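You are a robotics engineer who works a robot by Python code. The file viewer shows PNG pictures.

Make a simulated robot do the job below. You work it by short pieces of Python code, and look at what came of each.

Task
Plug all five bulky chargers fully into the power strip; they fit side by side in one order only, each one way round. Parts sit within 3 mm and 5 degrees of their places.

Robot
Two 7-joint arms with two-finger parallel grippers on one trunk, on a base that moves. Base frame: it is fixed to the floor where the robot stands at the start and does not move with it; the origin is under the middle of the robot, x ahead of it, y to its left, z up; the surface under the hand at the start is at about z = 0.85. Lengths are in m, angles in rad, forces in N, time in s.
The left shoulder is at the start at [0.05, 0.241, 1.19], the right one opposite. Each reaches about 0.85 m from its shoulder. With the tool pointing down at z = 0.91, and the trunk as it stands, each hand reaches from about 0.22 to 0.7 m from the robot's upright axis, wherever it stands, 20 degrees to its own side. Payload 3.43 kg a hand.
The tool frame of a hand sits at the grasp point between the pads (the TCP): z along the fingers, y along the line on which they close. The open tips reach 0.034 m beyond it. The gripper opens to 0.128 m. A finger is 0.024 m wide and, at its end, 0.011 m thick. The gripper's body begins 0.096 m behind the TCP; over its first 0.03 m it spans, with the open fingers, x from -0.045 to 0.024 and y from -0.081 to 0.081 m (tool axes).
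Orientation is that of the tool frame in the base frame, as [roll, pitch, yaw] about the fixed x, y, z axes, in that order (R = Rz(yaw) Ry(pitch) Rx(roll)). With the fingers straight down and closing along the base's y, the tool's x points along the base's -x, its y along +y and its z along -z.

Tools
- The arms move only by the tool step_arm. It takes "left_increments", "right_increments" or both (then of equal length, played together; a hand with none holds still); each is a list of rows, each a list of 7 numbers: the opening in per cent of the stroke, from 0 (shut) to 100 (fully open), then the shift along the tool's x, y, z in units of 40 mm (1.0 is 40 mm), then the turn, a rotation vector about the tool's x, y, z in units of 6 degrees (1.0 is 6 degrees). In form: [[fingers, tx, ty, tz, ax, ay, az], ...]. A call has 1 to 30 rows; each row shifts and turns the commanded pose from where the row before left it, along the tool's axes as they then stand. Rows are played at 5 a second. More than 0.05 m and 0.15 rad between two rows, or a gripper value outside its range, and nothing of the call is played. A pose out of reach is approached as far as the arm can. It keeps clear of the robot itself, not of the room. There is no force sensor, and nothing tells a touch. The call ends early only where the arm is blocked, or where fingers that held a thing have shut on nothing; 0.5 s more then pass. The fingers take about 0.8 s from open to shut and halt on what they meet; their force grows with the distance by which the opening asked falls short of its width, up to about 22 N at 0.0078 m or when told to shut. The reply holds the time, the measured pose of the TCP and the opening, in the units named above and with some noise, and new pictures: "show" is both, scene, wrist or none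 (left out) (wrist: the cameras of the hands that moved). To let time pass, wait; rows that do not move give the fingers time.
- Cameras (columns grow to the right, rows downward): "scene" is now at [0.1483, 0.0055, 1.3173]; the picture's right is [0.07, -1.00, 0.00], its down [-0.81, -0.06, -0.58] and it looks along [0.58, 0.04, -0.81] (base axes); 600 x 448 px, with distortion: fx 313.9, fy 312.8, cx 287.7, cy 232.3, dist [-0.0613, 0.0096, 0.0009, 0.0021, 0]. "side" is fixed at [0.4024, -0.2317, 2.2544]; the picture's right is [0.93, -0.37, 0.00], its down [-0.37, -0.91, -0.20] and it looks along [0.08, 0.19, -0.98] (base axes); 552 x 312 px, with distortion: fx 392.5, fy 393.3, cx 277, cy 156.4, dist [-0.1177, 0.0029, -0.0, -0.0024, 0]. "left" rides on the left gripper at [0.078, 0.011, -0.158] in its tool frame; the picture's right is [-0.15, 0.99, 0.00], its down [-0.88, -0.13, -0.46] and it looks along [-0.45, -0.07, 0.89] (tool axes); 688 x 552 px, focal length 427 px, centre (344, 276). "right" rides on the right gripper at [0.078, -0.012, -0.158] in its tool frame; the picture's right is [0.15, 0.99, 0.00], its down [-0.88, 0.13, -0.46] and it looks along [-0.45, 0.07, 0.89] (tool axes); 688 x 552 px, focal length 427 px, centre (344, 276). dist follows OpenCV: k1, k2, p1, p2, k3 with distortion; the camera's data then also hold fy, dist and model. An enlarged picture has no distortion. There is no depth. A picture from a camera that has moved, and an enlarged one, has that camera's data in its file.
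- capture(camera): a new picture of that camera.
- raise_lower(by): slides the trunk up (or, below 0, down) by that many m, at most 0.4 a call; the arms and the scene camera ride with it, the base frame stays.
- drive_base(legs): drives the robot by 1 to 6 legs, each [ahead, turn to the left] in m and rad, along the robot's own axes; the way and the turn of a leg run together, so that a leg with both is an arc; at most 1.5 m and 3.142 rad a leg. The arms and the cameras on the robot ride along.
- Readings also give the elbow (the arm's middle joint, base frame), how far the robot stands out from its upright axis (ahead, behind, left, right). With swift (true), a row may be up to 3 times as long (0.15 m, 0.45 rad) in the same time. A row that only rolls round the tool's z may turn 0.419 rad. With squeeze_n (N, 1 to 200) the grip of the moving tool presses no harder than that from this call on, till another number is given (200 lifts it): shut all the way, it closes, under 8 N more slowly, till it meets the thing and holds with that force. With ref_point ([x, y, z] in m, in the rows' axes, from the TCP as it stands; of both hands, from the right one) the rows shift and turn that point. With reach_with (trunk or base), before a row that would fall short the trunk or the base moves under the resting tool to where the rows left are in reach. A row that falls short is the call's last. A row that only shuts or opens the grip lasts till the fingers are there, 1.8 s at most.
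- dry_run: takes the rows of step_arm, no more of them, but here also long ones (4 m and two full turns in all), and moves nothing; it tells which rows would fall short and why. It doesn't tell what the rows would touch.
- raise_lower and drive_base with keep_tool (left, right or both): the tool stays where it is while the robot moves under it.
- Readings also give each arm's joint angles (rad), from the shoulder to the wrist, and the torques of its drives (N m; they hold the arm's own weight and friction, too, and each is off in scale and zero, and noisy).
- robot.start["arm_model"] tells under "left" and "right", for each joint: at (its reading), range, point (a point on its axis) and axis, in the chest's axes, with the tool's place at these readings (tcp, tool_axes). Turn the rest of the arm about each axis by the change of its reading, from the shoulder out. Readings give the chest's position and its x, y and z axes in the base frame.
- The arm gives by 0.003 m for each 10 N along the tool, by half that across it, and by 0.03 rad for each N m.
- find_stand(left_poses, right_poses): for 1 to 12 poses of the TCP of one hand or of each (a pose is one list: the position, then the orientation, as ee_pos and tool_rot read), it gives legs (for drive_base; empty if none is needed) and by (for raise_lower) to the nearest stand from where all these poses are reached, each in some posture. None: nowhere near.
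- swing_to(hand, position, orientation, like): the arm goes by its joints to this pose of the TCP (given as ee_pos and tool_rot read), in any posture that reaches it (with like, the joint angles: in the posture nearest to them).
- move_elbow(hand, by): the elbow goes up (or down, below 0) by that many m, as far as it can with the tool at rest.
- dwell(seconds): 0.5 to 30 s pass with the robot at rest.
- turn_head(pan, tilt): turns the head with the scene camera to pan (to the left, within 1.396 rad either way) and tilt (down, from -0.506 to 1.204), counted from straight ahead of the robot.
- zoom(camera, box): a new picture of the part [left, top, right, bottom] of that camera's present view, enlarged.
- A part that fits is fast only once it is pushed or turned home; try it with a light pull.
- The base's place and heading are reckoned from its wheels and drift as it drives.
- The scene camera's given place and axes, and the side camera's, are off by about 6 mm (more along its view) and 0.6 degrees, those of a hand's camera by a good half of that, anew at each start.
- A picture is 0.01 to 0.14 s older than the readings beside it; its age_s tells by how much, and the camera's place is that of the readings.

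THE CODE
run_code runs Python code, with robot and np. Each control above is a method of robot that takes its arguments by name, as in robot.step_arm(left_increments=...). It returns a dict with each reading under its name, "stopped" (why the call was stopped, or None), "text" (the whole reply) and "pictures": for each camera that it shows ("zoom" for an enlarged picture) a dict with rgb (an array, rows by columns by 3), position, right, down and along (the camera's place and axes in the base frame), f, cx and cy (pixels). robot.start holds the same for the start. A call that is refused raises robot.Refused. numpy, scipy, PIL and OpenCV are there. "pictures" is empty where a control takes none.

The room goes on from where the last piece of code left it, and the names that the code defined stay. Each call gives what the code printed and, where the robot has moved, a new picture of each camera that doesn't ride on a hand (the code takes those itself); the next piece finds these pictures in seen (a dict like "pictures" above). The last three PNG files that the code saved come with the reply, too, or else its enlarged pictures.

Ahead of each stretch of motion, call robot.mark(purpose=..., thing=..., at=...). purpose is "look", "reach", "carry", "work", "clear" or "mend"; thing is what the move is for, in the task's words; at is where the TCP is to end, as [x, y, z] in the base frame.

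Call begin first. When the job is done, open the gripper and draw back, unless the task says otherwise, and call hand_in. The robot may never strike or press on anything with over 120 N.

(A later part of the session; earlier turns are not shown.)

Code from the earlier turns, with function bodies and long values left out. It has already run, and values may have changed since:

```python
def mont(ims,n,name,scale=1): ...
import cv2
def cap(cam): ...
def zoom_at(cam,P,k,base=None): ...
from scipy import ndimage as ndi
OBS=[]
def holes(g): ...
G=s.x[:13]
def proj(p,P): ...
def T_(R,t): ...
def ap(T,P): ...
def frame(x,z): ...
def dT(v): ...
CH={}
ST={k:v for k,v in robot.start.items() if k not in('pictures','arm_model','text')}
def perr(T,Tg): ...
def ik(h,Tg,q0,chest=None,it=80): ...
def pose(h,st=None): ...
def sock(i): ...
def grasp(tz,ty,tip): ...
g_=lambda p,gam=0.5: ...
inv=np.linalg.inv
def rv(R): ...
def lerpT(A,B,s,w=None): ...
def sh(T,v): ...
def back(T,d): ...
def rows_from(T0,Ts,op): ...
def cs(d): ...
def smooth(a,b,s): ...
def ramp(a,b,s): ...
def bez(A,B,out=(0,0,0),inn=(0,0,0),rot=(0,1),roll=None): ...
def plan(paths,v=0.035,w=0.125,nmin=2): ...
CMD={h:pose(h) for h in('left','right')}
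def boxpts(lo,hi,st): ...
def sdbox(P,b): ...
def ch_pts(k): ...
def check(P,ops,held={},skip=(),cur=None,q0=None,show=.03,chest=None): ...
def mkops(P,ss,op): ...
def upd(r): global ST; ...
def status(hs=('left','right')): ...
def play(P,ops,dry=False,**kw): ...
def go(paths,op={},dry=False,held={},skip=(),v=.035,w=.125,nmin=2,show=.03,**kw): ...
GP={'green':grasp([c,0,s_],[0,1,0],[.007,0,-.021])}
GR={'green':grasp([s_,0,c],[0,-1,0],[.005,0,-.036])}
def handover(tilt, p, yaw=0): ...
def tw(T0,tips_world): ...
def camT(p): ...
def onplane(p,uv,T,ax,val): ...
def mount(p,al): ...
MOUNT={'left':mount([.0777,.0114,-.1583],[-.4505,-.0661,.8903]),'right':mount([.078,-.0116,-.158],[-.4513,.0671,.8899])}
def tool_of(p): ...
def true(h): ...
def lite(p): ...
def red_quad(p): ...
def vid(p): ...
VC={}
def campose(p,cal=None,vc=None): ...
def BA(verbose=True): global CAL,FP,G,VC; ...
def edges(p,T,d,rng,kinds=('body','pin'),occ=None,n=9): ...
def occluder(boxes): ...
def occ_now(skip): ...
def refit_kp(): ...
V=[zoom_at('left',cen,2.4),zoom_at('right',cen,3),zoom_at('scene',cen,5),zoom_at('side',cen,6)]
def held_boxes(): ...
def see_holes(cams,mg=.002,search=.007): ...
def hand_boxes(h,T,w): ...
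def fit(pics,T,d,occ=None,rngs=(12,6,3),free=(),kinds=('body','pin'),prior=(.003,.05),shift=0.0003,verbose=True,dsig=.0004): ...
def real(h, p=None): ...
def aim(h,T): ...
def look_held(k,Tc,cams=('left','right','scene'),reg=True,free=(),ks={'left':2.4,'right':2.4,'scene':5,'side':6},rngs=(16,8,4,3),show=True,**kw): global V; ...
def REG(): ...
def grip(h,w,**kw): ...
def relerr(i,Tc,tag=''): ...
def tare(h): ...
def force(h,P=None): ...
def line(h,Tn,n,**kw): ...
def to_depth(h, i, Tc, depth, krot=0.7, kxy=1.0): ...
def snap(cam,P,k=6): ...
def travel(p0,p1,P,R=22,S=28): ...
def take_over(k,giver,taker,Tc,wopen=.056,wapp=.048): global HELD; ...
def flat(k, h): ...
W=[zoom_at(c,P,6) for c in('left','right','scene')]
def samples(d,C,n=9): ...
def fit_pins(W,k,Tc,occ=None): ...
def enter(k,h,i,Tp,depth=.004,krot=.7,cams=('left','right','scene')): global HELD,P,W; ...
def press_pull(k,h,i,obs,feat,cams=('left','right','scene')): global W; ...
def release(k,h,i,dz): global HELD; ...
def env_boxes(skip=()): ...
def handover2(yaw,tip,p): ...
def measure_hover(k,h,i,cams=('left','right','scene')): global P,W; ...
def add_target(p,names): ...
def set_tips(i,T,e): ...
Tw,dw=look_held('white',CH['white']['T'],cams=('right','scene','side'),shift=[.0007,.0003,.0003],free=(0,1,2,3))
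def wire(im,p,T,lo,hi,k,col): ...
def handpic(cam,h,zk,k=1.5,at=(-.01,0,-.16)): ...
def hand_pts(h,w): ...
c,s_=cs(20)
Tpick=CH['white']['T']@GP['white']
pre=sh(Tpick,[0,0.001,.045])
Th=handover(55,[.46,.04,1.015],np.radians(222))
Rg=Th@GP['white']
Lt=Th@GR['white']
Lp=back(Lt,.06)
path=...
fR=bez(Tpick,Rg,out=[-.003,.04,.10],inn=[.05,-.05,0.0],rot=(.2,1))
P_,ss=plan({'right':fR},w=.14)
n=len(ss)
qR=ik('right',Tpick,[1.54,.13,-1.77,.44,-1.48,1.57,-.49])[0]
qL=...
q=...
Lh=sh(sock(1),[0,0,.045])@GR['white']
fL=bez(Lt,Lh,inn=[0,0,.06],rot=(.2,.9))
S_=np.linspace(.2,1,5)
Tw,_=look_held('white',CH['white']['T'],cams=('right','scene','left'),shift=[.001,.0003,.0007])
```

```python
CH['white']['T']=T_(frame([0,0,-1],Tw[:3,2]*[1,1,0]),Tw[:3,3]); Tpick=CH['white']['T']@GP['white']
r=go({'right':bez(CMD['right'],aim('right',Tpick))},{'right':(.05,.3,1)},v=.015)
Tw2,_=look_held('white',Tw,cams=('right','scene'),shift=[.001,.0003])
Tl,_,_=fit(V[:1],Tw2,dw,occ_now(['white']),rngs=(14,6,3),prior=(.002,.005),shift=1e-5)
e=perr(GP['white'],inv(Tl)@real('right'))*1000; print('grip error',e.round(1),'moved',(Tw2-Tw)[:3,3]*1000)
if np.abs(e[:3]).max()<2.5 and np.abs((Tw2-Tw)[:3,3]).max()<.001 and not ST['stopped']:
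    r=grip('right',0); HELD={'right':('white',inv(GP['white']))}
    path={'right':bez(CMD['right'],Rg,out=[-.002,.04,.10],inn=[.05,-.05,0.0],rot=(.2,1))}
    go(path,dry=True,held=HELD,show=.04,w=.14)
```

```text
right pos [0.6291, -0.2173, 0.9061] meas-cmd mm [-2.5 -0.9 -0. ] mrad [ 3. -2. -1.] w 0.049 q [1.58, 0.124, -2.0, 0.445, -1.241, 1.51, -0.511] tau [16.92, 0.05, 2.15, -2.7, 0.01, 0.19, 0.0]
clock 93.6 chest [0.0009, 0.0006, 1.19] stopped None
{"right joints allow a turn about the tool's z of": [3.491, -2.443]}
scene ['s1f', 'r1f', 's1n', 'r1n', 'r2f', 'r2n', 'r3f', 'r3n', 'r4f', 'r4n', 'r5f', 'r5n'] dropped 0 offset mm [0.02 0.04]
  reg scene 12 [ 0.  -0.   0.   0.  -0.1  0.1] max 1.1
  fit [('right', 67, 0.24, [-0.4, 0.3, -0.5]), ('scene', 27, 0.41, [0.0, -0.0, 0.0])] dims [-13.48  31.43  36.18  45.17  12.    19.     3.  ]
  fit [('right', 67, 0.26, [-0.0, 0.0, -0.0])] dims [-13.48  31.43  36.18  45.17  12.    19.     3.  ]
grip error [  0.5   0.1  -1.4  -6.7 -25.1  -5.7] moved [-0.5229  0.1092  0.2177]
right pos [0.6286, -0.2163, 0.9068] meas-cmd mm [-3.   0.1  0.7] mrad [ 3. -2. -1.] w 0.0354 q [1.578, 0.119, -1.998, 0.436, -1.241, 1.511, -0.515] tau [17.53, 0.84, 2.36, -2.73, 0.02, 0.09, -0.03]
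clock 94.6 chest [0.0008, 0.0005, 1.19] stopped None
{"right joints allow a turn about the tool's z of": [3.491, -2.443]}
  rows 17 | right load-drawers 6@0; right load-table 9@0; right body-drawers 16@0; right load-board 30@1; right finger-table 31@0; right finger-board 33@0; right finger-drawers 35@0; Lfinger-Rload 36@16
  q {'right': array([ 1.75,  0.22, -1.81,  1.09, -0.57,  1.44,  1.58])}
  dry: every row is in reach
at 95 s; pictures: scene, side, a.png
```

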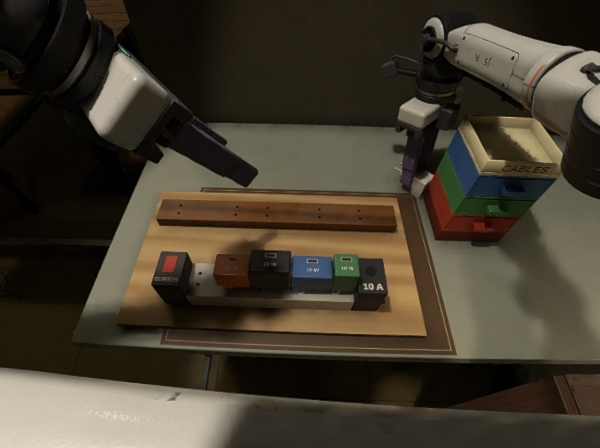

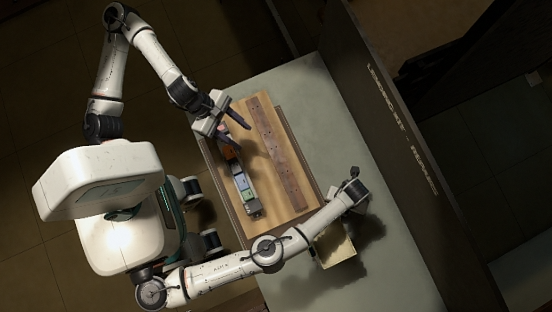

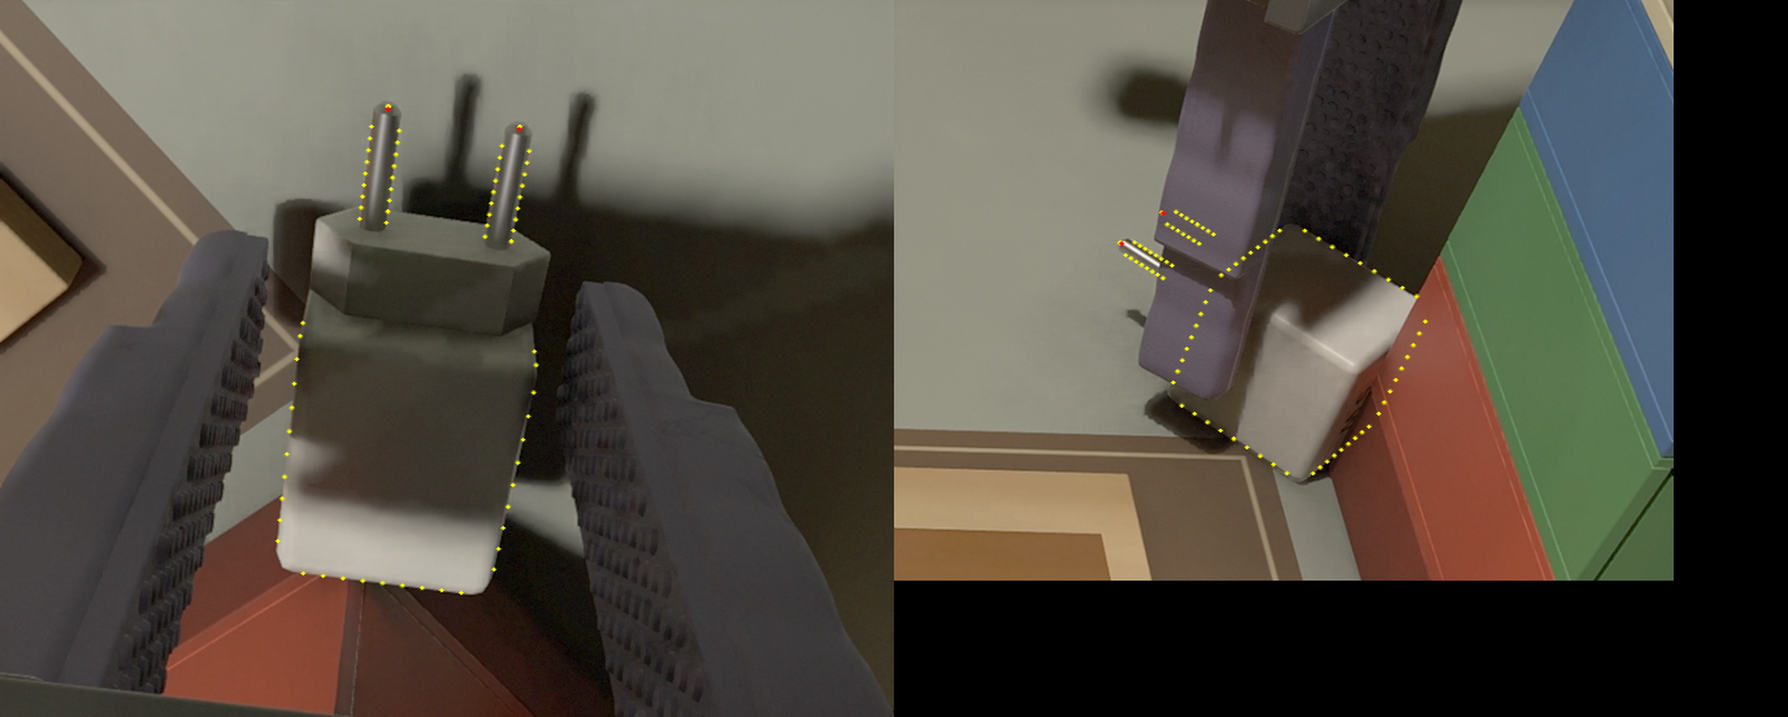

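```python
path={'right':bez(CMD['right'],Rg,out=[-.002,.055,.10],inn=[.055,-.045,0.0],rot=(.2,1))}
P_,ss=plan(path,w=.14,v=.03); Bx=env_boxes()['drawers']
print([(round(sdbox(ap(T@HELD['right'][1],ch_pts('white')),Bx).min()*1000),round(sdbox(ap(T,hand_pts('right',.036)['body']),Bx).min()*1000)) for T in P_['right']])
t=robot.dry_run(right_increments=rows_from(CMD['right'],P_['right'],0))['text']; print(t); assert t.startswith('every row')
robot.mark(purpose='carry',thing='white charger',at=Rg[:3,3].tolist())
r=go(path,w=.14,v=.03)
Tc,dw=look_held('white',true('right')@HELD['right'][1]@dT([0,0,.0012,0,0,0]),shift=[.0005,.0007,.0003],free=(0,1,2,3))
print('right grip error',(perr(GP['white'],inv(Tc)@real('right'))*1000).round(1)); print(perr(Th,Tc)*1000)
HELD={'right':('white',inv(real('right'))@Tc)}
check({'right':[real('right')],'left':[Tc@GR['white']]},{'right':[.0354],'left':[.0354]},skip=['white'])
```

```text
[(6, 17), (14, 24), (25, 38), (48, 60), (73, 59), (97, 60), (120, 68), (142, 81), (163, 91), (181, 99), (196, 109), (212, 119), (225, 131), (238, 142), (253, 154), (263, 163), (269, 167)]
every row is in reach
right pos [0.4602, 0.0389, 1.0464] meas-cmd mm [-2.   1.3  2.3] mrad [-0.  0.  1.] w 0.0354 q [1.787, 0.213, -1.871, 1.094, -0.517, 1.414, 1.56] tau [15.93, 0.69, 5.84, -1.86, 0.87, 0.06, 0.0]
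clock 98.4 chest [0.0008, 0.0005, 1.1904] stopped None
{"right joints allow a turn about the tool's z of": [1.745, -4.712]}
left ['r3f', 'r3n', 'r4f', 'r4n'] dropped 0 offset mm [-0.07  1.68]
right ['r1f', 'r1n', 'r2f', 'r2n'] dropped 0 offset mm [-1.   1.1]
scene ['s1f', 'r1f', 's1n', 'r1n', 'r2f', 'r2n', 'r3f', 'r3n', 'r4f', 'r4n', 'r5f', 'r5n'] dropped 0 offset mm [0.11 0.04]
  reg right 4 [ 0.7 -0.5 -0.1  1.2  0.6  1. ] max 0.3
  reg scene 12 [-0.  -0.   0.   0.  -0.2  0.2] max 1.2
  reg left 4 [ 0.  -0.7  0.1  2.3 -0.   0.7] max 0.3
  fit [('left', 49, 0.36, [-0.0, 0.1, 0.1]), ('right', 61, 0.31, [0.1, 0.3, 0.2]), ('scene', 37, 0.11, [-0.0, -0.1, -0.1])] dims [-13.44  31.35  35.91  45.4   12.    19.     3.  ]
right grip error [ 1.5  0.1 -1.5 -7.  -0.7  0.6]
[-1.4052 -1.2818  3.7442 -4.363   3.5809 -7.019 ]
  rows 1 | Lfinger-Rfinger 3@0
at 98 s; pictures: scene, side, a.png
```

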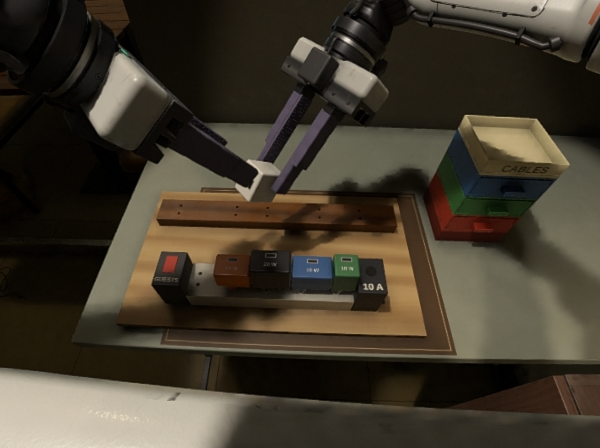

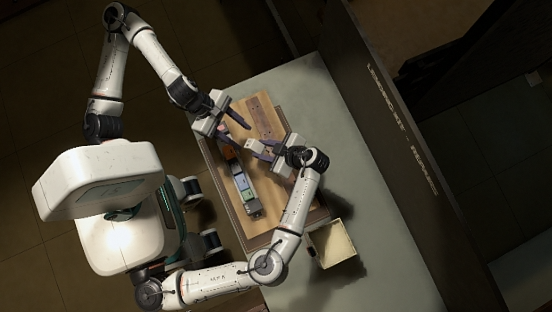

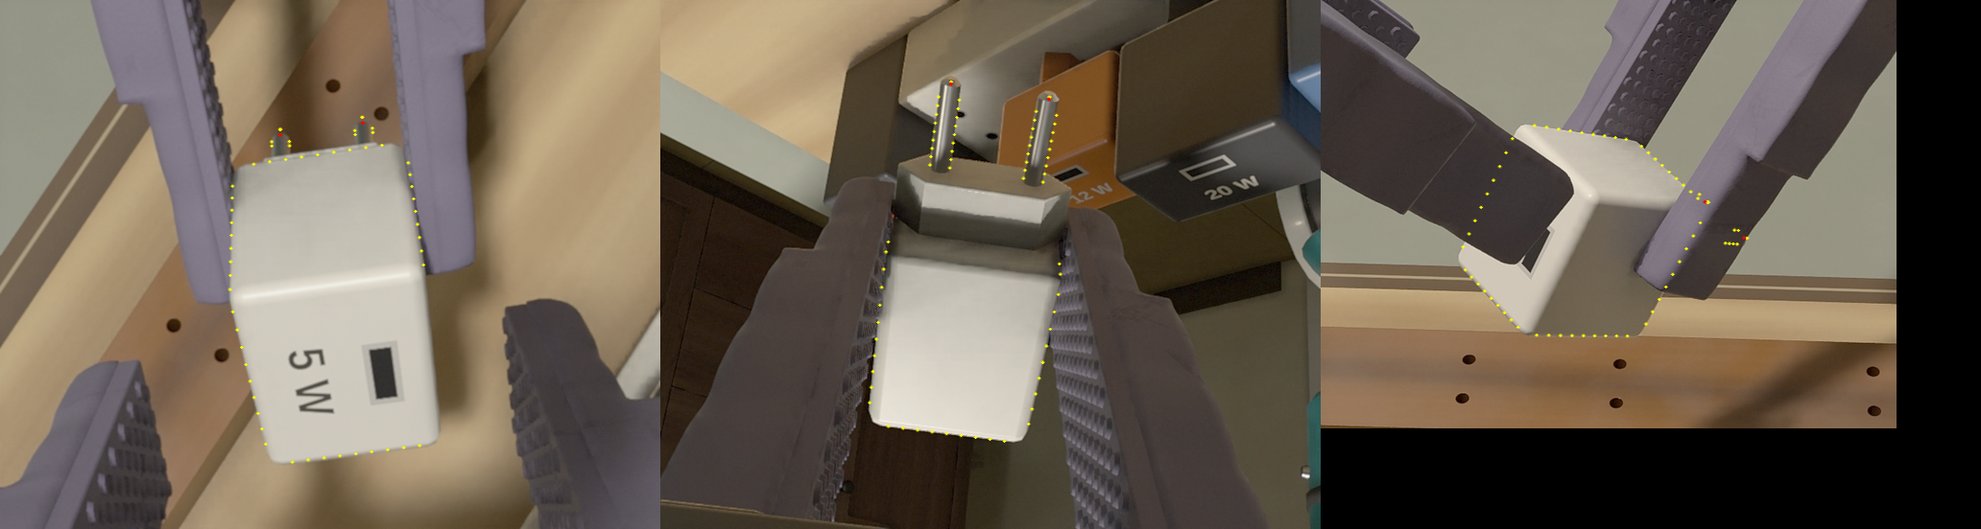

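```python
CH['white']['d']=dw
c,s_=cs(20); GR['white']=grasp([s_,0,c],[0,-1,0],[.0055,0,-.038])
Tc=take_over('white','right','left',Tc,wopen=.058,wapp=.048)
```

```text
left pos [0.4237, 0.0803, 1.0618] meas-cmd mm [ 0.7 -0.6 -0.6] mrad [ 3.  2. -5.] w 0.0492 q [1.979, 0.883, -1.773, 2.253, -1.623, 0.972, 0.595] tau [9.91, -1.82, 6.28, -1.96, -0.23, -0.56, -0.01]
clock 99.9 chest [0.0008, 0.0005, 1.1897] stopped None
{"left joints allow a turn about the tool's z of": [3.491, -2.269]}
left ['r4f', 'r4n'] dropped 0 offset mm [1.4  0.67]
right ['r1f', 'r1n', 'r2f', 'r2n'] dropped 0 offset mm [-0.98  1.03]
  reg left 2 [-0.6 -0.3  0.1  0.9 -1.9 -0.5] max 0.5
  reg right 4 [ 0.7 -0.5 -0.1  1.   0.8  0.8] max 0.2
  fit [('left', 63, 0.54, [-0.2, 0.2, 0.6]), ('right', 61, 0.29, [0.4, 0.2, -0.4]), ('scene', 34, 0.31, [-0.0, -0.1, -0.0])] dims [-13.44  31.35  35.91  45.4   12.    19.     3.  ]
taker grip error [0.1 0.8 0.6 3.5 8.2 3.7]
left pos [0.4246, 0.0813, 1.0621] meas-cmd mm [ 1.6  0.4 -0.3] mrad [ -1.   5. -11.] w 0.0353 q [1.977, 0.887, -1.772, 2.25, -1.616, 0.972, 0.585] tau [10.57, -0.24, 5.69, -2.81, -0.69, -0.18, 0.02]
clock 100.9 chest [0.0008, 0.0005, 1.1897] stopped None
{"left joints allow a turn about the tool's z of": [3.491, -2.269]}
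right pos [0.4598, 0.0387, 1.045] meas-cmd mm [-2.4  1.1  0.9] mrad [-0. -1. -3.] w 0.0584 q [1.789, 0.216, -1.871, 1.103, -0.517, 1.408, 1.566] tau [15.68, 1.26, 5.3, -1.86, 0.74, -0.04, -0.05]
clock 101.7 chest [0.0009, 0.0005, 1.1897] stopped None
{"right joints allow a turn about the tool's z of": [1.745, -4.712]}
left ['r4f', 'r4n'] dropped 0 offset mm [ 0.45 -1.3 ]
right ['r1f', 'r1n', 'r2f', 'r2n'] dropped 0 offset mm [ 0.09 -0.45]
scene ['s1f', 's1n', 'r2f', 'r2n', 'r3f', 'r3n', 'r4f', 'r4n', 'r5f', 'r5n'] dropped 0 offset mm [-0.    0.02]
  reg left 2 [-0.2  0.5  0.1 -1.8 -0.7 -0.1] max 0.1
  reg scene 10 [ 0.2  0.1  0.1  0.2 -0.2 -0.4] max 10.5
  reg right 4 [ 0.   0.3  0.3 -0.4 -0.9  0.5] max 0.2
  fit [('left', 55, 0.34, [0.2, -0.0, 0.2]), ('right', 64, 0.32, [0.3, 0.2, -0.3]), ('scene', 44, 0.33, [-0.1, -0.0, 0.0])] dims [-13.44  31.35  35.91  45.4   12.    19.     3.  ]
taker grip error [-0.2  0.2  1.3  5.9 10.4  5.1]
at 102 s; pictures: scene, side, a.png
```

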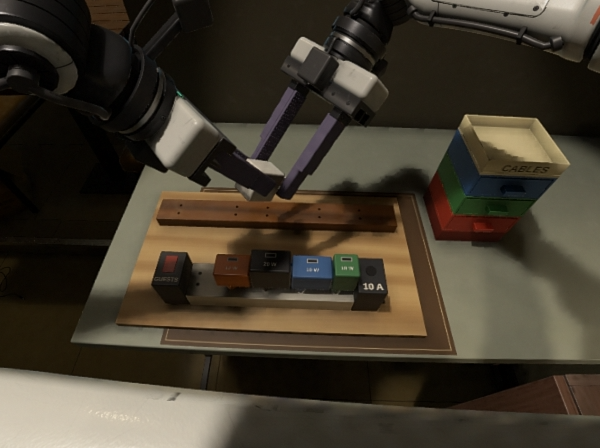

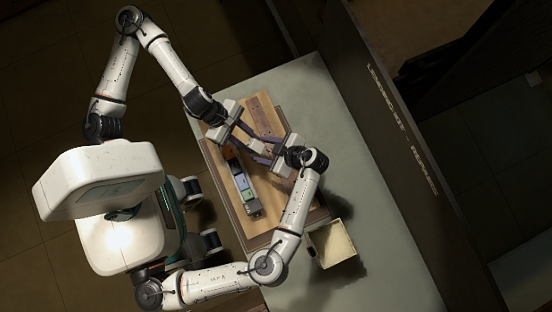

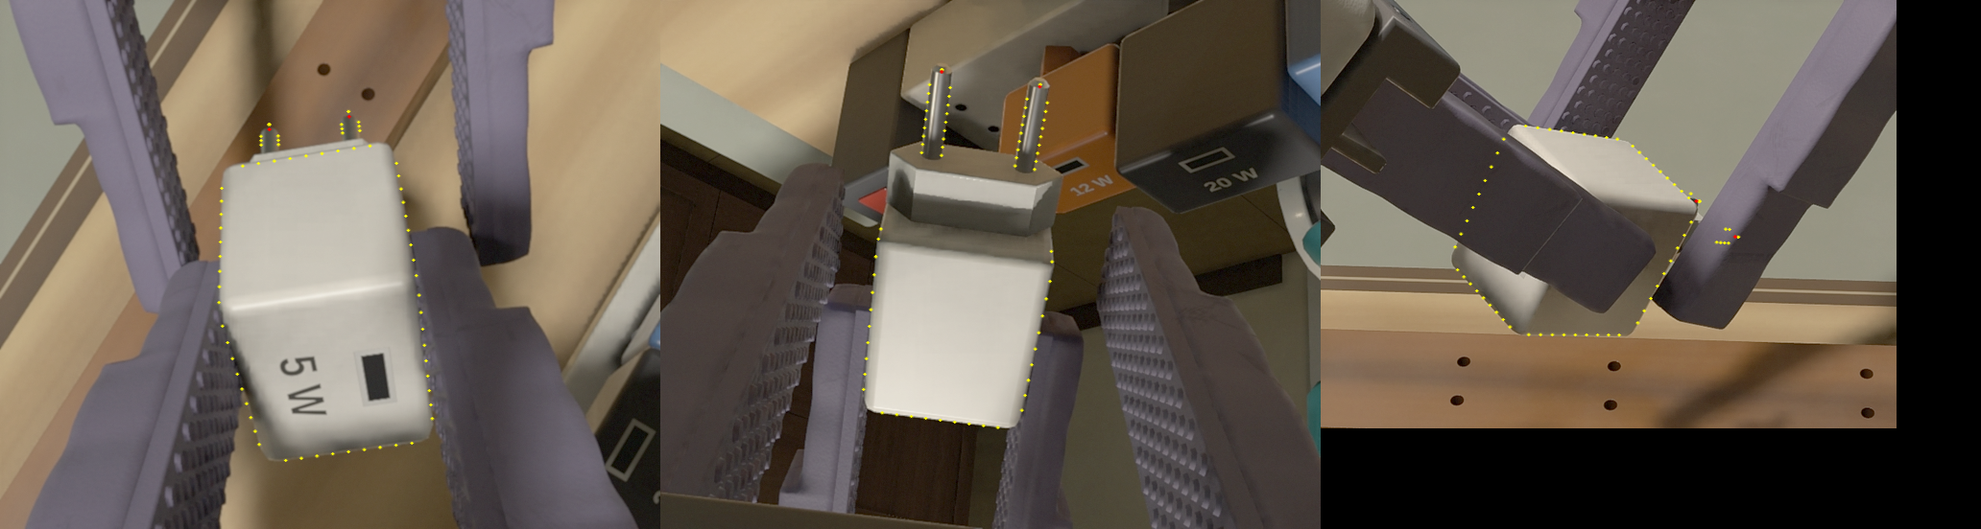

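```python
flat('white','left')
Lh=sh(sock(1),[0,.0025,.019+.009])@inv(HELD['left'][1])
Rw=back(CMD['right'],.085); Rw=sh(Rw,[-.01,-.01,0])
path={'right':bez(CMD['right'],Rw,out=-.075*CMD['right'][:3,2],inn=[.003,.003,-.001]),'left':bez(CMD['left'],Lh,out=[-.003,.004,-0.001],inn=[0,0.006,.10],rot=(.18,.85))}
go(path,dry=True,held=HELD,show=.05,v=.026,w=.142)
print(robot.dry_run(left_increments=rows_from(CMD['left'],[path['left'](s) for s in np.linspace(.1,1,10)]+[sh(Lh,[0,-.0025,-.036])],.0))['text'])
Cw=(Rw@MOUNT['right'])[:3,3]; oc=occluder(hand_boxes('right',Rw,.058)); print([oc(Cw,holes(G)['s1f']+[0,0,z]) for z in(0,.01,.02)])
check({'left':[sock(1)@inv(HELD['left'][1])]},{'left':[.0355]},held=HELD,cur={'left':Lh,'right':Rw})
```

```text
rows 23 | left load-orange 4@22; Lfinger-Rfinger 9@0; left load-strip 9@22; left load-guests 9@22; Lload-Rfinger 11@0; left finger-orange 28@22; left finger-guests 31@22; left load-board 47@22
  q {'right': array([ 1.86,  0.25, -1.85,  0.92, -0.49,  1.64,  1.51]), 'left': array([ 2.03,  1.09, -1.99,  2.26, -1.25,  1.11,  2.68])}
  dry: every row is in reach
every row is in reach
[False, False, False]
  rows 1 | left load-strip -19@0; left load-orange 1@0; left load-guests 2@0; left finger-guests 10@0; left finger-orange 16@0; left load-board 19@0; left load-table 29@0
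at 102 s; pictures: scene, side
```

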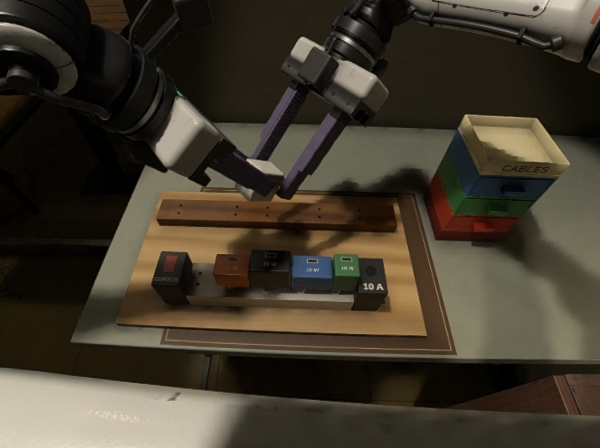

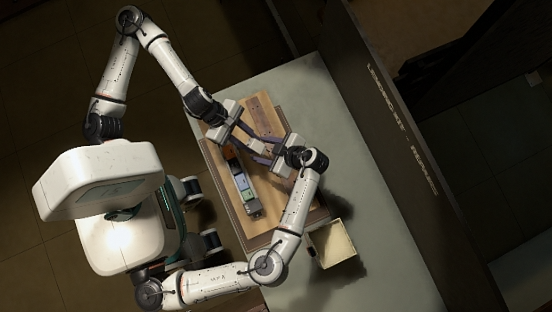

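```python
robot.mark(purpose='carry',thing='white charger',at=(sock(1)@inv(HELD['left'][1]))[:3,3].tolist())
r=go(path,v=.024,w=.142)
Tp=measure_hover('white','left',1)
```

```text
right pos [0.49, -0.0146, 1.1083] meas-cmd mm [-0.6  0.5  1.5] mrad [ 0. -1. -3.] w 0.0584 q [1.859, 0.251, -1.836, 0.934, -0.494, 1.635, 1.52] tau [16.06, 0.95, 4.8, -1.84, 0.77, 0.05, -0.04]
left pos [0.3504, 0.165, 0.9962] meas-cmd mm [ 0.3 -0.8 -0.6] mrad [-0. -2. -3.] w 0.0353 q [2.039, 1.084, -1.993, 2.251, -1.244, 1.11, 2.669] tau [9.2, -1.76, 5.32, -0.79, 0.11, -0.36, -0.05]
clock 106.6 chest [0.0001, -0.0001, 1.1898] stopped None
{"left joints allow a turn about the tool's z of": [5.585, -0.349], "right joints allow a turn about the tool's z of": [1.745, -4.712]}
left ['r2f', 'r2n', 'r3f', 'r3n', 'r4f', 'r4n'] dropped 0 offset mm [-0.19  0.61]
right ['s1f', 'r1f', 'r1n', 'r2f', 'r2n'] dropped 0 offset mm [-1.64 -0.12]
scene ['r1f', 'r2f', 'r2n', 'r3f', 'r3n', 'r4f', 'r4n', 'r5f', 'r5n'] dropped 1 offset mm [-0.   -0.02]
  reg left 6 [ 0.5 -0.1  0.7  1.7  0.  -0.2] max 0.3
  reg right 5 [ 1.9  0.7  1.   3.4  0.8 -3.6] max 1.8
  reg scene 9 [-0.  -0.   0.  -0.   0.   0.1] max 0.4
  fit [('left', 50, 0.61, [-0.1, 0.1, 0.2]), ('right', 46, 0.61, [0.1, -0.2, -0.3]), ('scene', 26, 0.49, [-0.0, 0.0, 0.1])] dims [-13.44  31.35  35.91  45.4   12.    19.     3.  ]
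body pin tips vs socket (strip axes) mm [-0.39 -0.72  8.85] neck [-0.18 -0.33 27.85] deg [-1.18  0.64 -0.  ]
by grip pin tips vs socket (strip axes) mm [ 0.24  1.03 10.29] neck [ 0.2   1.01 29.29] deg [ 0.05 -0.13 -0.24]
  fit [('left', 16, 0.23, [-0.0, -0.0, 0.0]), ('right', 15, 0.31, [0.1, 0.0, -0.0]), ('scene', 4, 0.98, [-0.0, -0.0, -0.0])] dims [-13.44  31.35  35.91  45.4   12.    19.     3.  ]
pins pin tips vs socket (strip axes) mm [-0.35 -0.97  8.31] neck [-0.3  -0.86 27.31] deg [-0.34  0.15 -0.07]
at 107 s; pictures: scene, side, a.png, b.png
```

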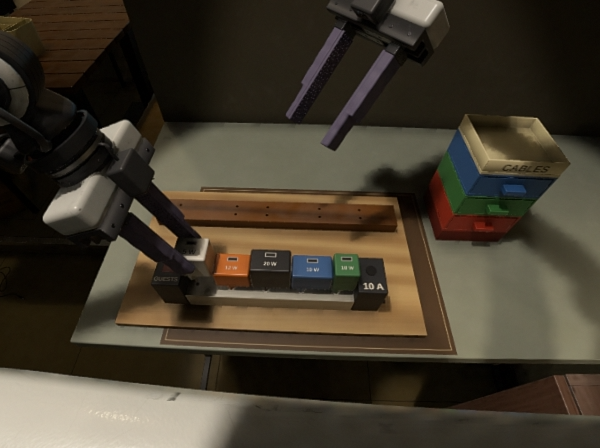

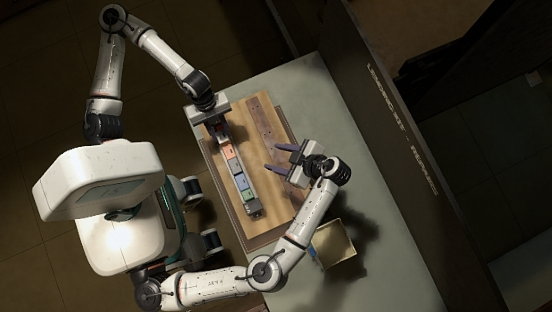

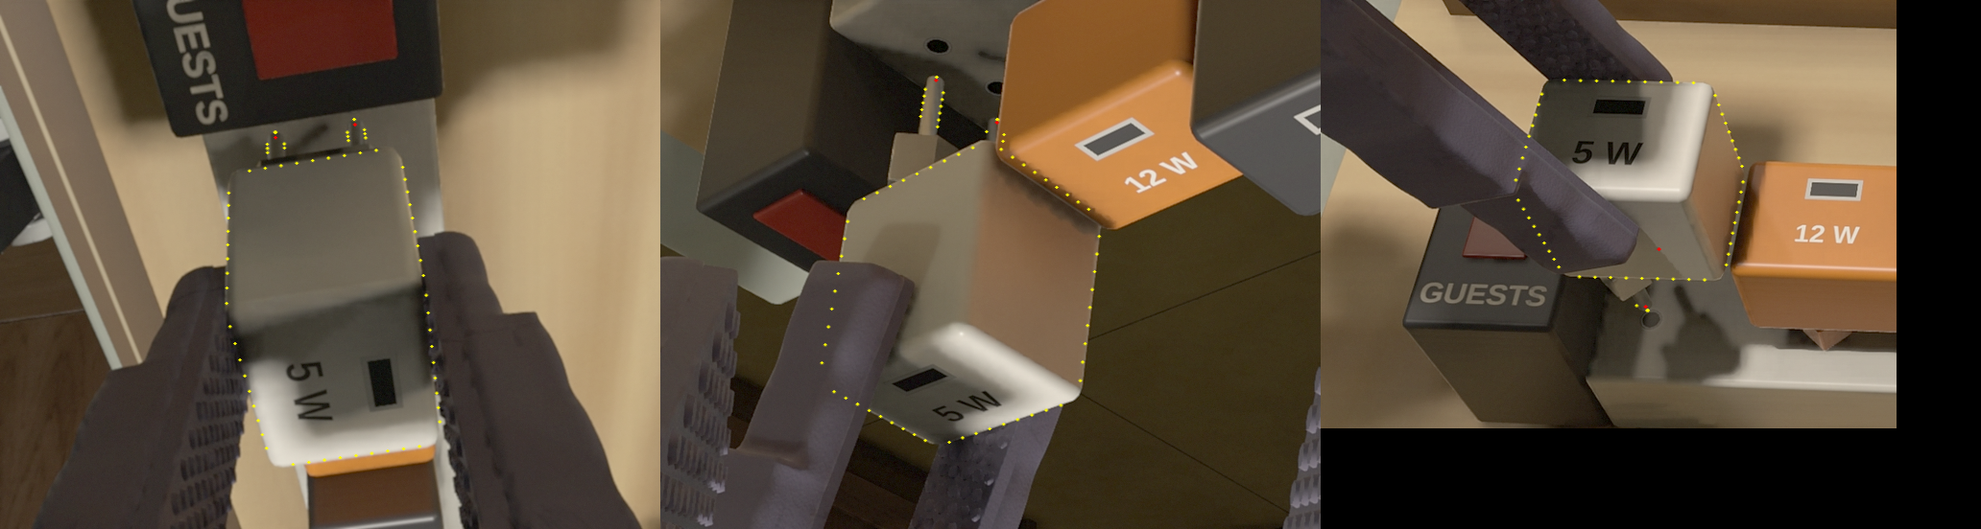

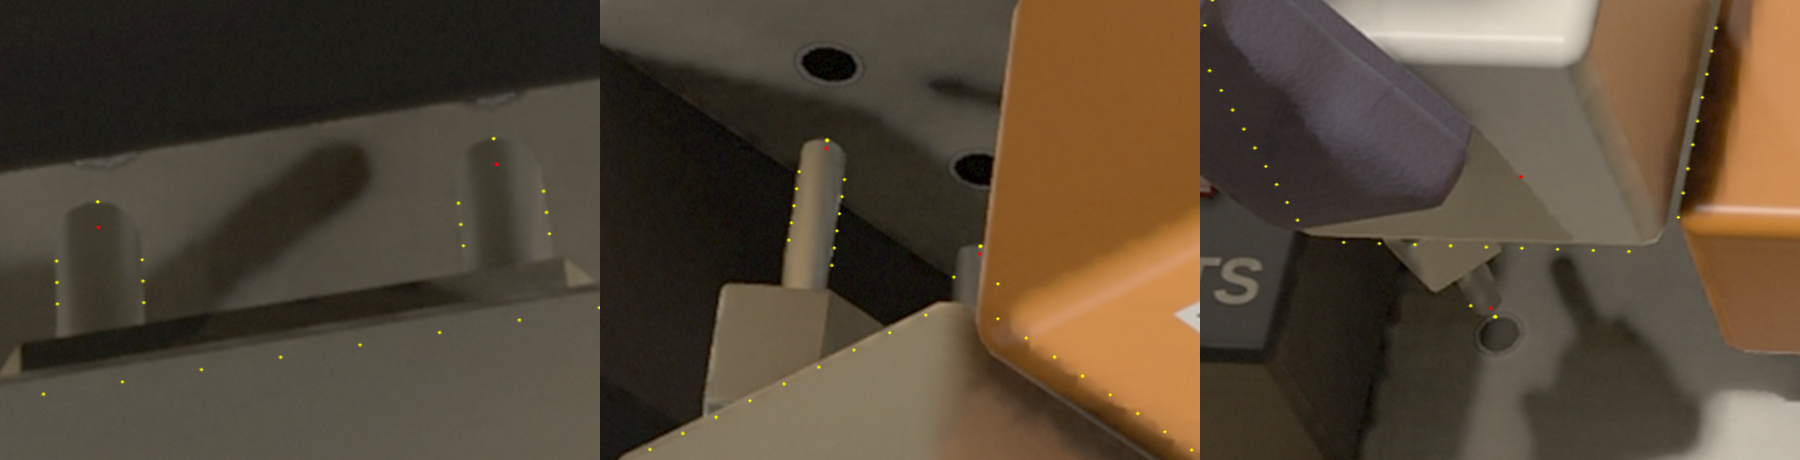

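```python
H=holes(G); v=vid(W[1])
for p,n,c,s in OBS:
    if vid(p)==v: print(n,(c-proj(p,H[n])[0]).round(2))
OBS[:]=[o for o in OBS if not(vid(o[0])==v and o[1]=='s1f')]
def dark_centre(p,P,R):
    u=proj(p,P)[0]; g=ndi.gaussian_filter(p['rgb'].astype(float).mean(2),.8); yy,xx=np.mgrid[:g.shape[0],:g.shape[1]]; d=np.hypot(xx-u[0],yy-u[1])
    th=(g[d<R*.5].min()+np.median(g[(d>R*.8)&(d<R)]))/2; lab,n=ndi.label((g<th)&(d<R)); iy,ix=np.unravel_index(np.argmin(np.where(d<R*.5,g,999)),g.shape); m=lab==lab[iy,ix]
    return np.array([xx[m].mean(),yy[m].mean()]),u,m.sum()
c1,u1,a1=dark_centre(W[1],H['s1f'],26); print('right s1f',c1,u1,a1); OBS.append((lite(W[1]),'s1f',c1,.3)); VC.pop(v); REG()
c2,u2,a2=dark_centre(W[2],H['s1n'],16); print('scene s1n',c2,u2,a2)
Tg_=real('left')@HELD['left'][1]
for ids in([0,1,2],[0,2],[0,1],[1,2]):
    Tc,_,_=fit([V[i] for i in ids],Tg_,CH['white']['d'],occ_now(['white']),rngs=(12,6,4,3),prior=(.003,.008),shift=.00015); relerr(1,Tc,str(ids))
    if len(ids)==3: Tb3=Tc
Tp=fit_pins(W,'white',Tb3); relerr(1,Tp,'pins')
def enh(p,P,R=45,k=7):
    u=proj(p,P)[0].round().astype(int); im=p['rgb'][u[1]-R:u[1]+R,u[0]-R:u[0]+R].astype(float); im=(im-im.min())/(np.percentile(im,93)-im.min()); return cv2.resize((255*np.clip(im,0,1)).astype(np.uint8),None,fx=k,fy=k,interpolation=cv2.INTER_CUBIC),u-R
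e1,o1=enh(W[1],H['s1f']+[0,0,.006]); e2,o2=enh(W[2],H['s1n']+[0,0,.006]); mont([e1,e2],2,'a.png')
```

```text
s1f [-0.43  1.05]
r1f [0.42 0.16]
r1n [ 0.49 -0.09]
r2f [-0.31 -0.2 ]
r2n [-0.2  -0.57]
right s1f [272.2459 197.0994] [271.3558 201.2399] 362
  reg right 5 [1.  0.2 0.  0.2 1.2 0.7] max 0.2
scene s1n [319.1031 259.2758] [323.6494 259.7844] 388
  fit [('left', 48, 0.54, [0.0, 0.1, 0.0]), ('right', 47, 0.41, [-0.0, -0.1, -0.0]), ('scene', 26, 0.69, [-0.0, 0.0, 0.0])] dims [-13.44  31.35  35.91  45.4   12.    19.     3.  ]
[0, 1, 2] pin tips vs socket (strip axes) mm [-0.39 -0.22  9.22] neck [-0.22  0.02 28.21] deg [-0.71  0.5  -0.03]
  fit [('left', 49, 0.71, [0.0, 0.1, 0.0]), ('scene', 33, 0.66, [-0.0, -0.1, -0.0])] dims [-13.44  31.35  35.91  45.4   12.    19.     3.  ]
[0, 2] pin tips vs socket (strip axes) mm [ 0.2  -0.    9.37] neck [ 0.16  0.15 28.37] deg [-0.46 -0.12  0.22]
  fit [('left', 49, 0.64, [0.0, 0.0, 0.0]), ('right', 47, 0.66, [-0.0, -0.0, -0.0])] dims [-13.44  31.35  35.91  45.4   12.    19.     3.  ]
[0, 1] pin tips vs socket (strip axes) mm [-0.43  0.03  9.23] neck [-0.25  0.19 28.23] deg [-0.48  0.55 -0.15]
  fit [('right', 47, 0.37, [0.0, -0.0, -0.0]), ('scene', 26, 0.62, [-0.0, 0.0, 0.0])] dims [-13.44  31.35  35.91  45.4   12.    19.     3.  ]
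[1, 2] pin tips vs socket (strip axes) mm [-0.33 -0.36  9.19] neck [-0.17 -0.1  28.19] deg [-0.76  0.47 -0.14]
  fit [('left', 15, 0.09, [0.0, -0.0, -0.0]), ('right', 15, 0.08, [0.0, 0.0, 0.0]), ('scene', 4, 3.01, [-0.0, -0.0, -0.0])] dims [-13.44  31.35  35.91  45.4   12.    19.     3.  ]
pins pin tips vs socket (strip axes) mm [-0.39 -0.61  8.97] neck [-0.23 -0.37 27.97] deg [-0.71  0.48 -0.03]
at 107 s; pictures: b.png, a.png
```

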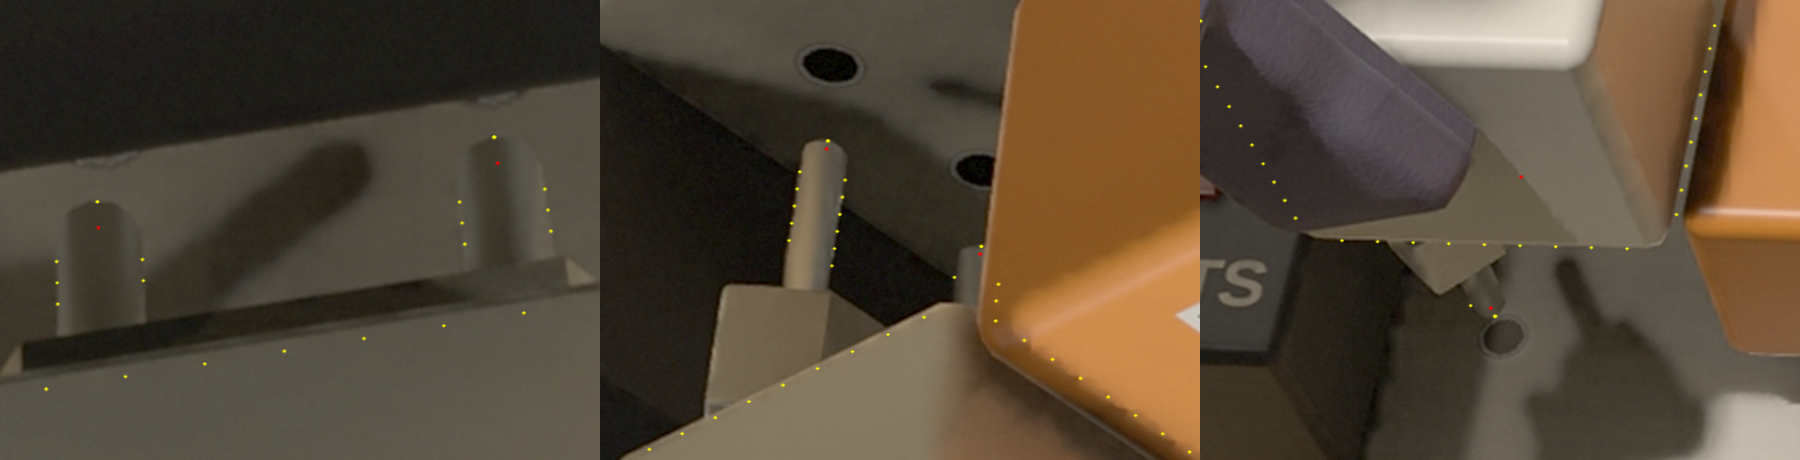

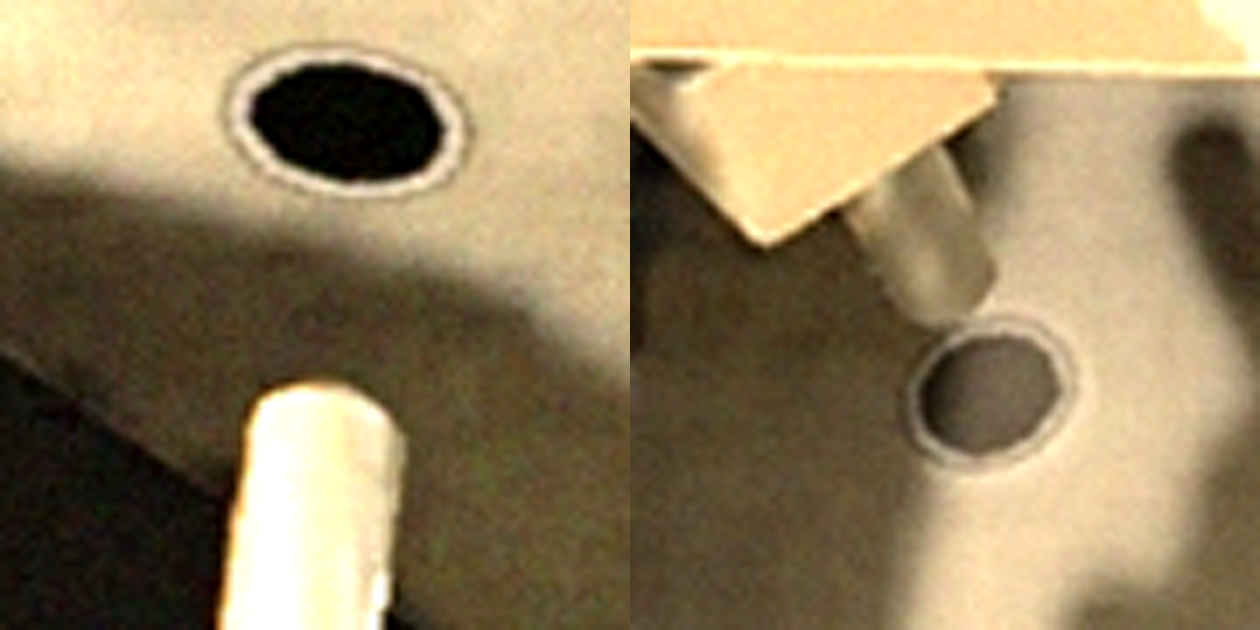

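```python
Tp=set_tips(1,lerpT(Tg_,Tp,.6),[-.3,-.4,9.1]); relerr(1,Tp)
enter('white','left',1,Tp)
```

```text
pin tips vs socket (strip axes) mm [-0.3 -0.4  9.1] neck [-0.22 -0.26 28.1 ] deg [-0.41  0.24 -0.11]
left pos [0.351, 0.1663, 0.9832] meas-cmd mm [ 0.9  0.6 -0.6] mrad [-1.  2. -4.] w 0.0353 q [2.011, 1.077, -2.011, 2.255, -1.285, 1.084, 2.677] tau [9.6, -3.19, 5.65, -0.85, 0.3, -0.66, 0.05]
clock 108.1 chest [0.0, 0.0001, 1.1898] stopped None
{"left joints allow a turn about the tool's z of": [5.585, -0.349]}
  force by the hand N [-0.  -1.5  0.2]
left ['r2f', 'r2n', 'r3f', 'r3n', 'r4f', 'r4n'] dropped 0 offset mm [-0.87 -0.31]
right ['r1f', 'r1n', 'r2f', 'r2n'] dropped 0 offset mm [-1.68 -0.03]
scene ['r1f', 'r2f', 'r2n', 'r3f', 'r3n', 'r4f', 'r4n', 'r5f', 'r5n'] dropped 0 offset mm [ 0.02 -0.02]
  reg right 4 [ 0.9  0.  -0.  -0.2  1.2  1.2] max 0.2
  reg scene 9 [-0.   0.   0.  -0.  -0.   0.1] max 0.5
  reg left 6 [ 0.5  0.4 -0.2  1.   0.5  1.5] max 0.2
by grip pin tips vs socket (strip axes) mm [ 0.42  0.04 -4.88] neck [ 0.5   0.12 14.12] deg [-0.24  0.23 -0.13]
at 108 s; pictures: scene, side, b.png
```

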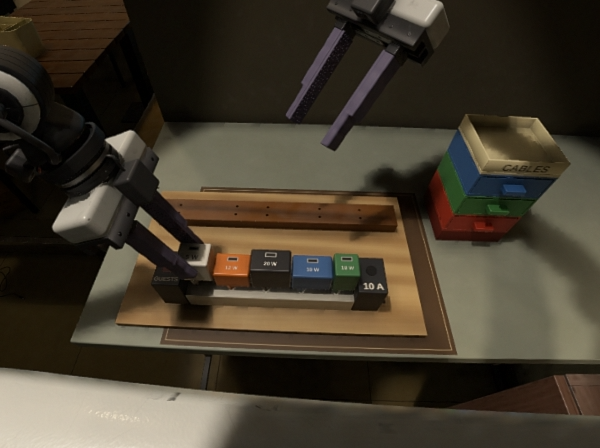

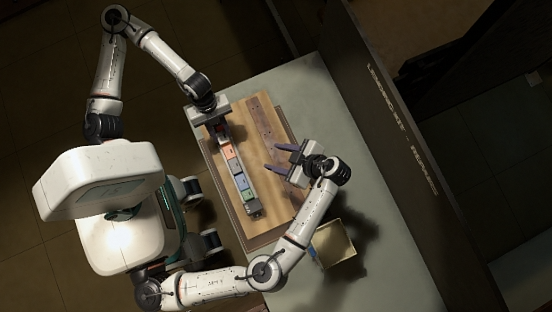

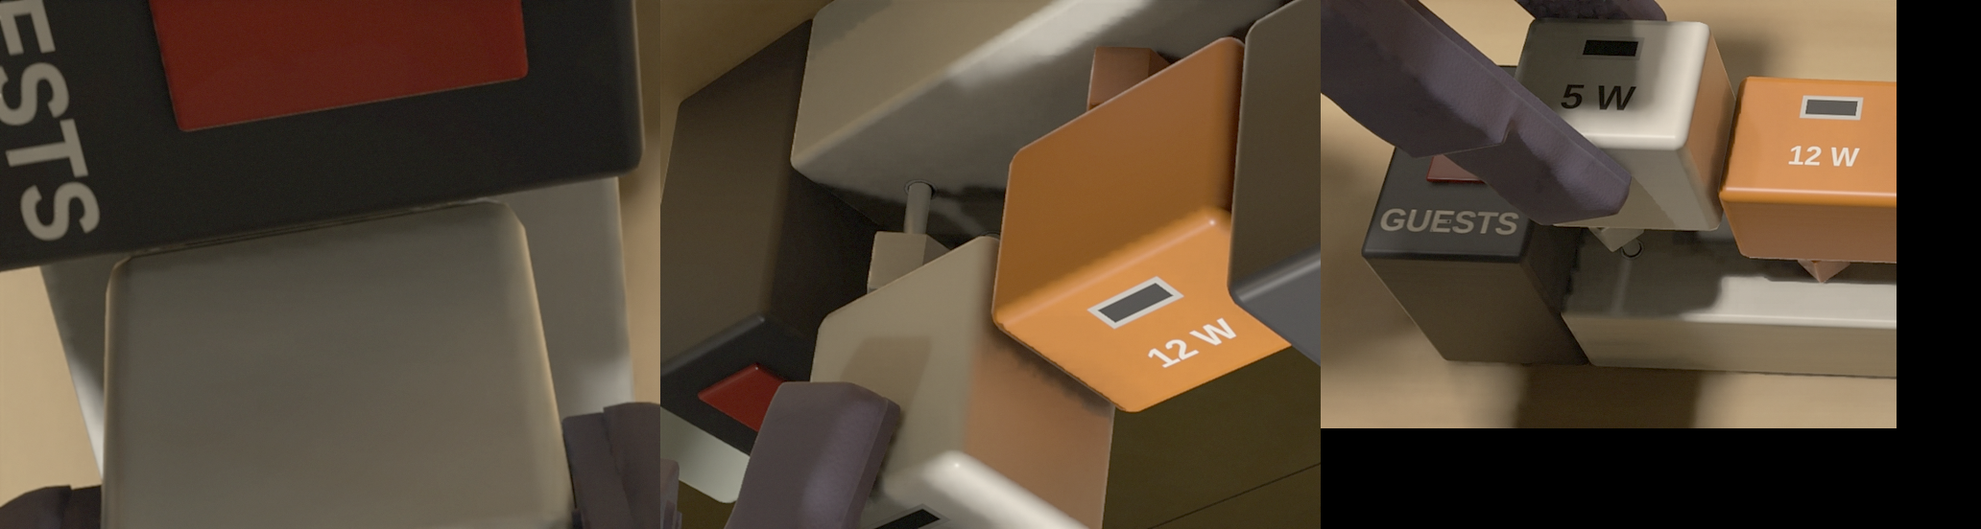

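```python
press_pull('white','left',1,'right',ap(sock(1),[0,-.0175,-.002]))
```

```text
left pos [0.3512, 0.1646, 0.9676] meas-cmd mm [ 1.1 -1.1  4.9] mrad [ 2.  1. -3.] w 0.0353 q [1.976, 1.07, -2.026, 2.255, -1.328, 1.056, 2.684] tau [5.92, -2.3, 2.58, 0.02, -0.29, -0.59, -0.04]
clock 109.8 chest [-0.0009, 0.0002, 1.1898] stopped None
{"left joints allow a turn about the tool's z of": [5.585, -0.349]}
  force by the hand N [  1.5  -4.4 -12.3]
left ['r2f', 'r2n', 'r3f', 'r3n', 'r4f', 'r4n'] dropped 0 offset mm [-0.15 -0.46]
right ['r1f', 'r1n', 'r2f', 'r2n'] dropped 0 offset mm [-1.64  0.86]
scene ['r1f', 'r2f', 'r2n', 'r3f', 'r3n', 'r4f', 'r4n', 'r5f', 'r5n'] dropped 0 offset mm [0.07 0.01]
  reg right 4 [ 1.3 -0.2 -0.4  0.6  0.4  1.7] max 0.3
  reg left 6 [0.3 0.5 0.2 0.2 0.  0.1] max 0.3
  reg scene 9 [-0.   0.  -0.  -0.  -0.1  0.2] max 0.5
by grip pin tips vs socket (strip axes) mm [  0.21  -0.06 -19.53] neck [ 0.25 -0.05 -0.53] deg [-0.03  0.13 -0.1 ]
left pos [0.3511, 0.1646, 0.9676] meas-cmd mm [ 1.  -1.1 -2.1] mrad [ 2.  1. -3.] w 0.0352 q [1.976, 1.072, -2.025, 2.258, -1.33, 1.058, 2.686] tau [10.25, -1.92, 6.56, -0.04, 0.46, -0.78, 0.08]
clock 110.5 chest [-0.0001, -0.0004, 1.1892] stopped None
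{"left joints allow a turn about the tool's z of": [5.585, -0.349]}
  force by the hand N [-0.9 -0.7  4. ]
right ['r1f', 'r1n', 'r2f', 'r2n'] dropped 0 offset mm [-0.09 -0.22]
  reg right 4 [ 0.5  0.1 -0.3 -0.6 -0.8  0.2] max 0.2
travel under pull (-0.11, array([-0.4, -0.6]), 0.963) hand rose mm 0.0
at 111 s; pictures: scene, side, b.png, a.png
```

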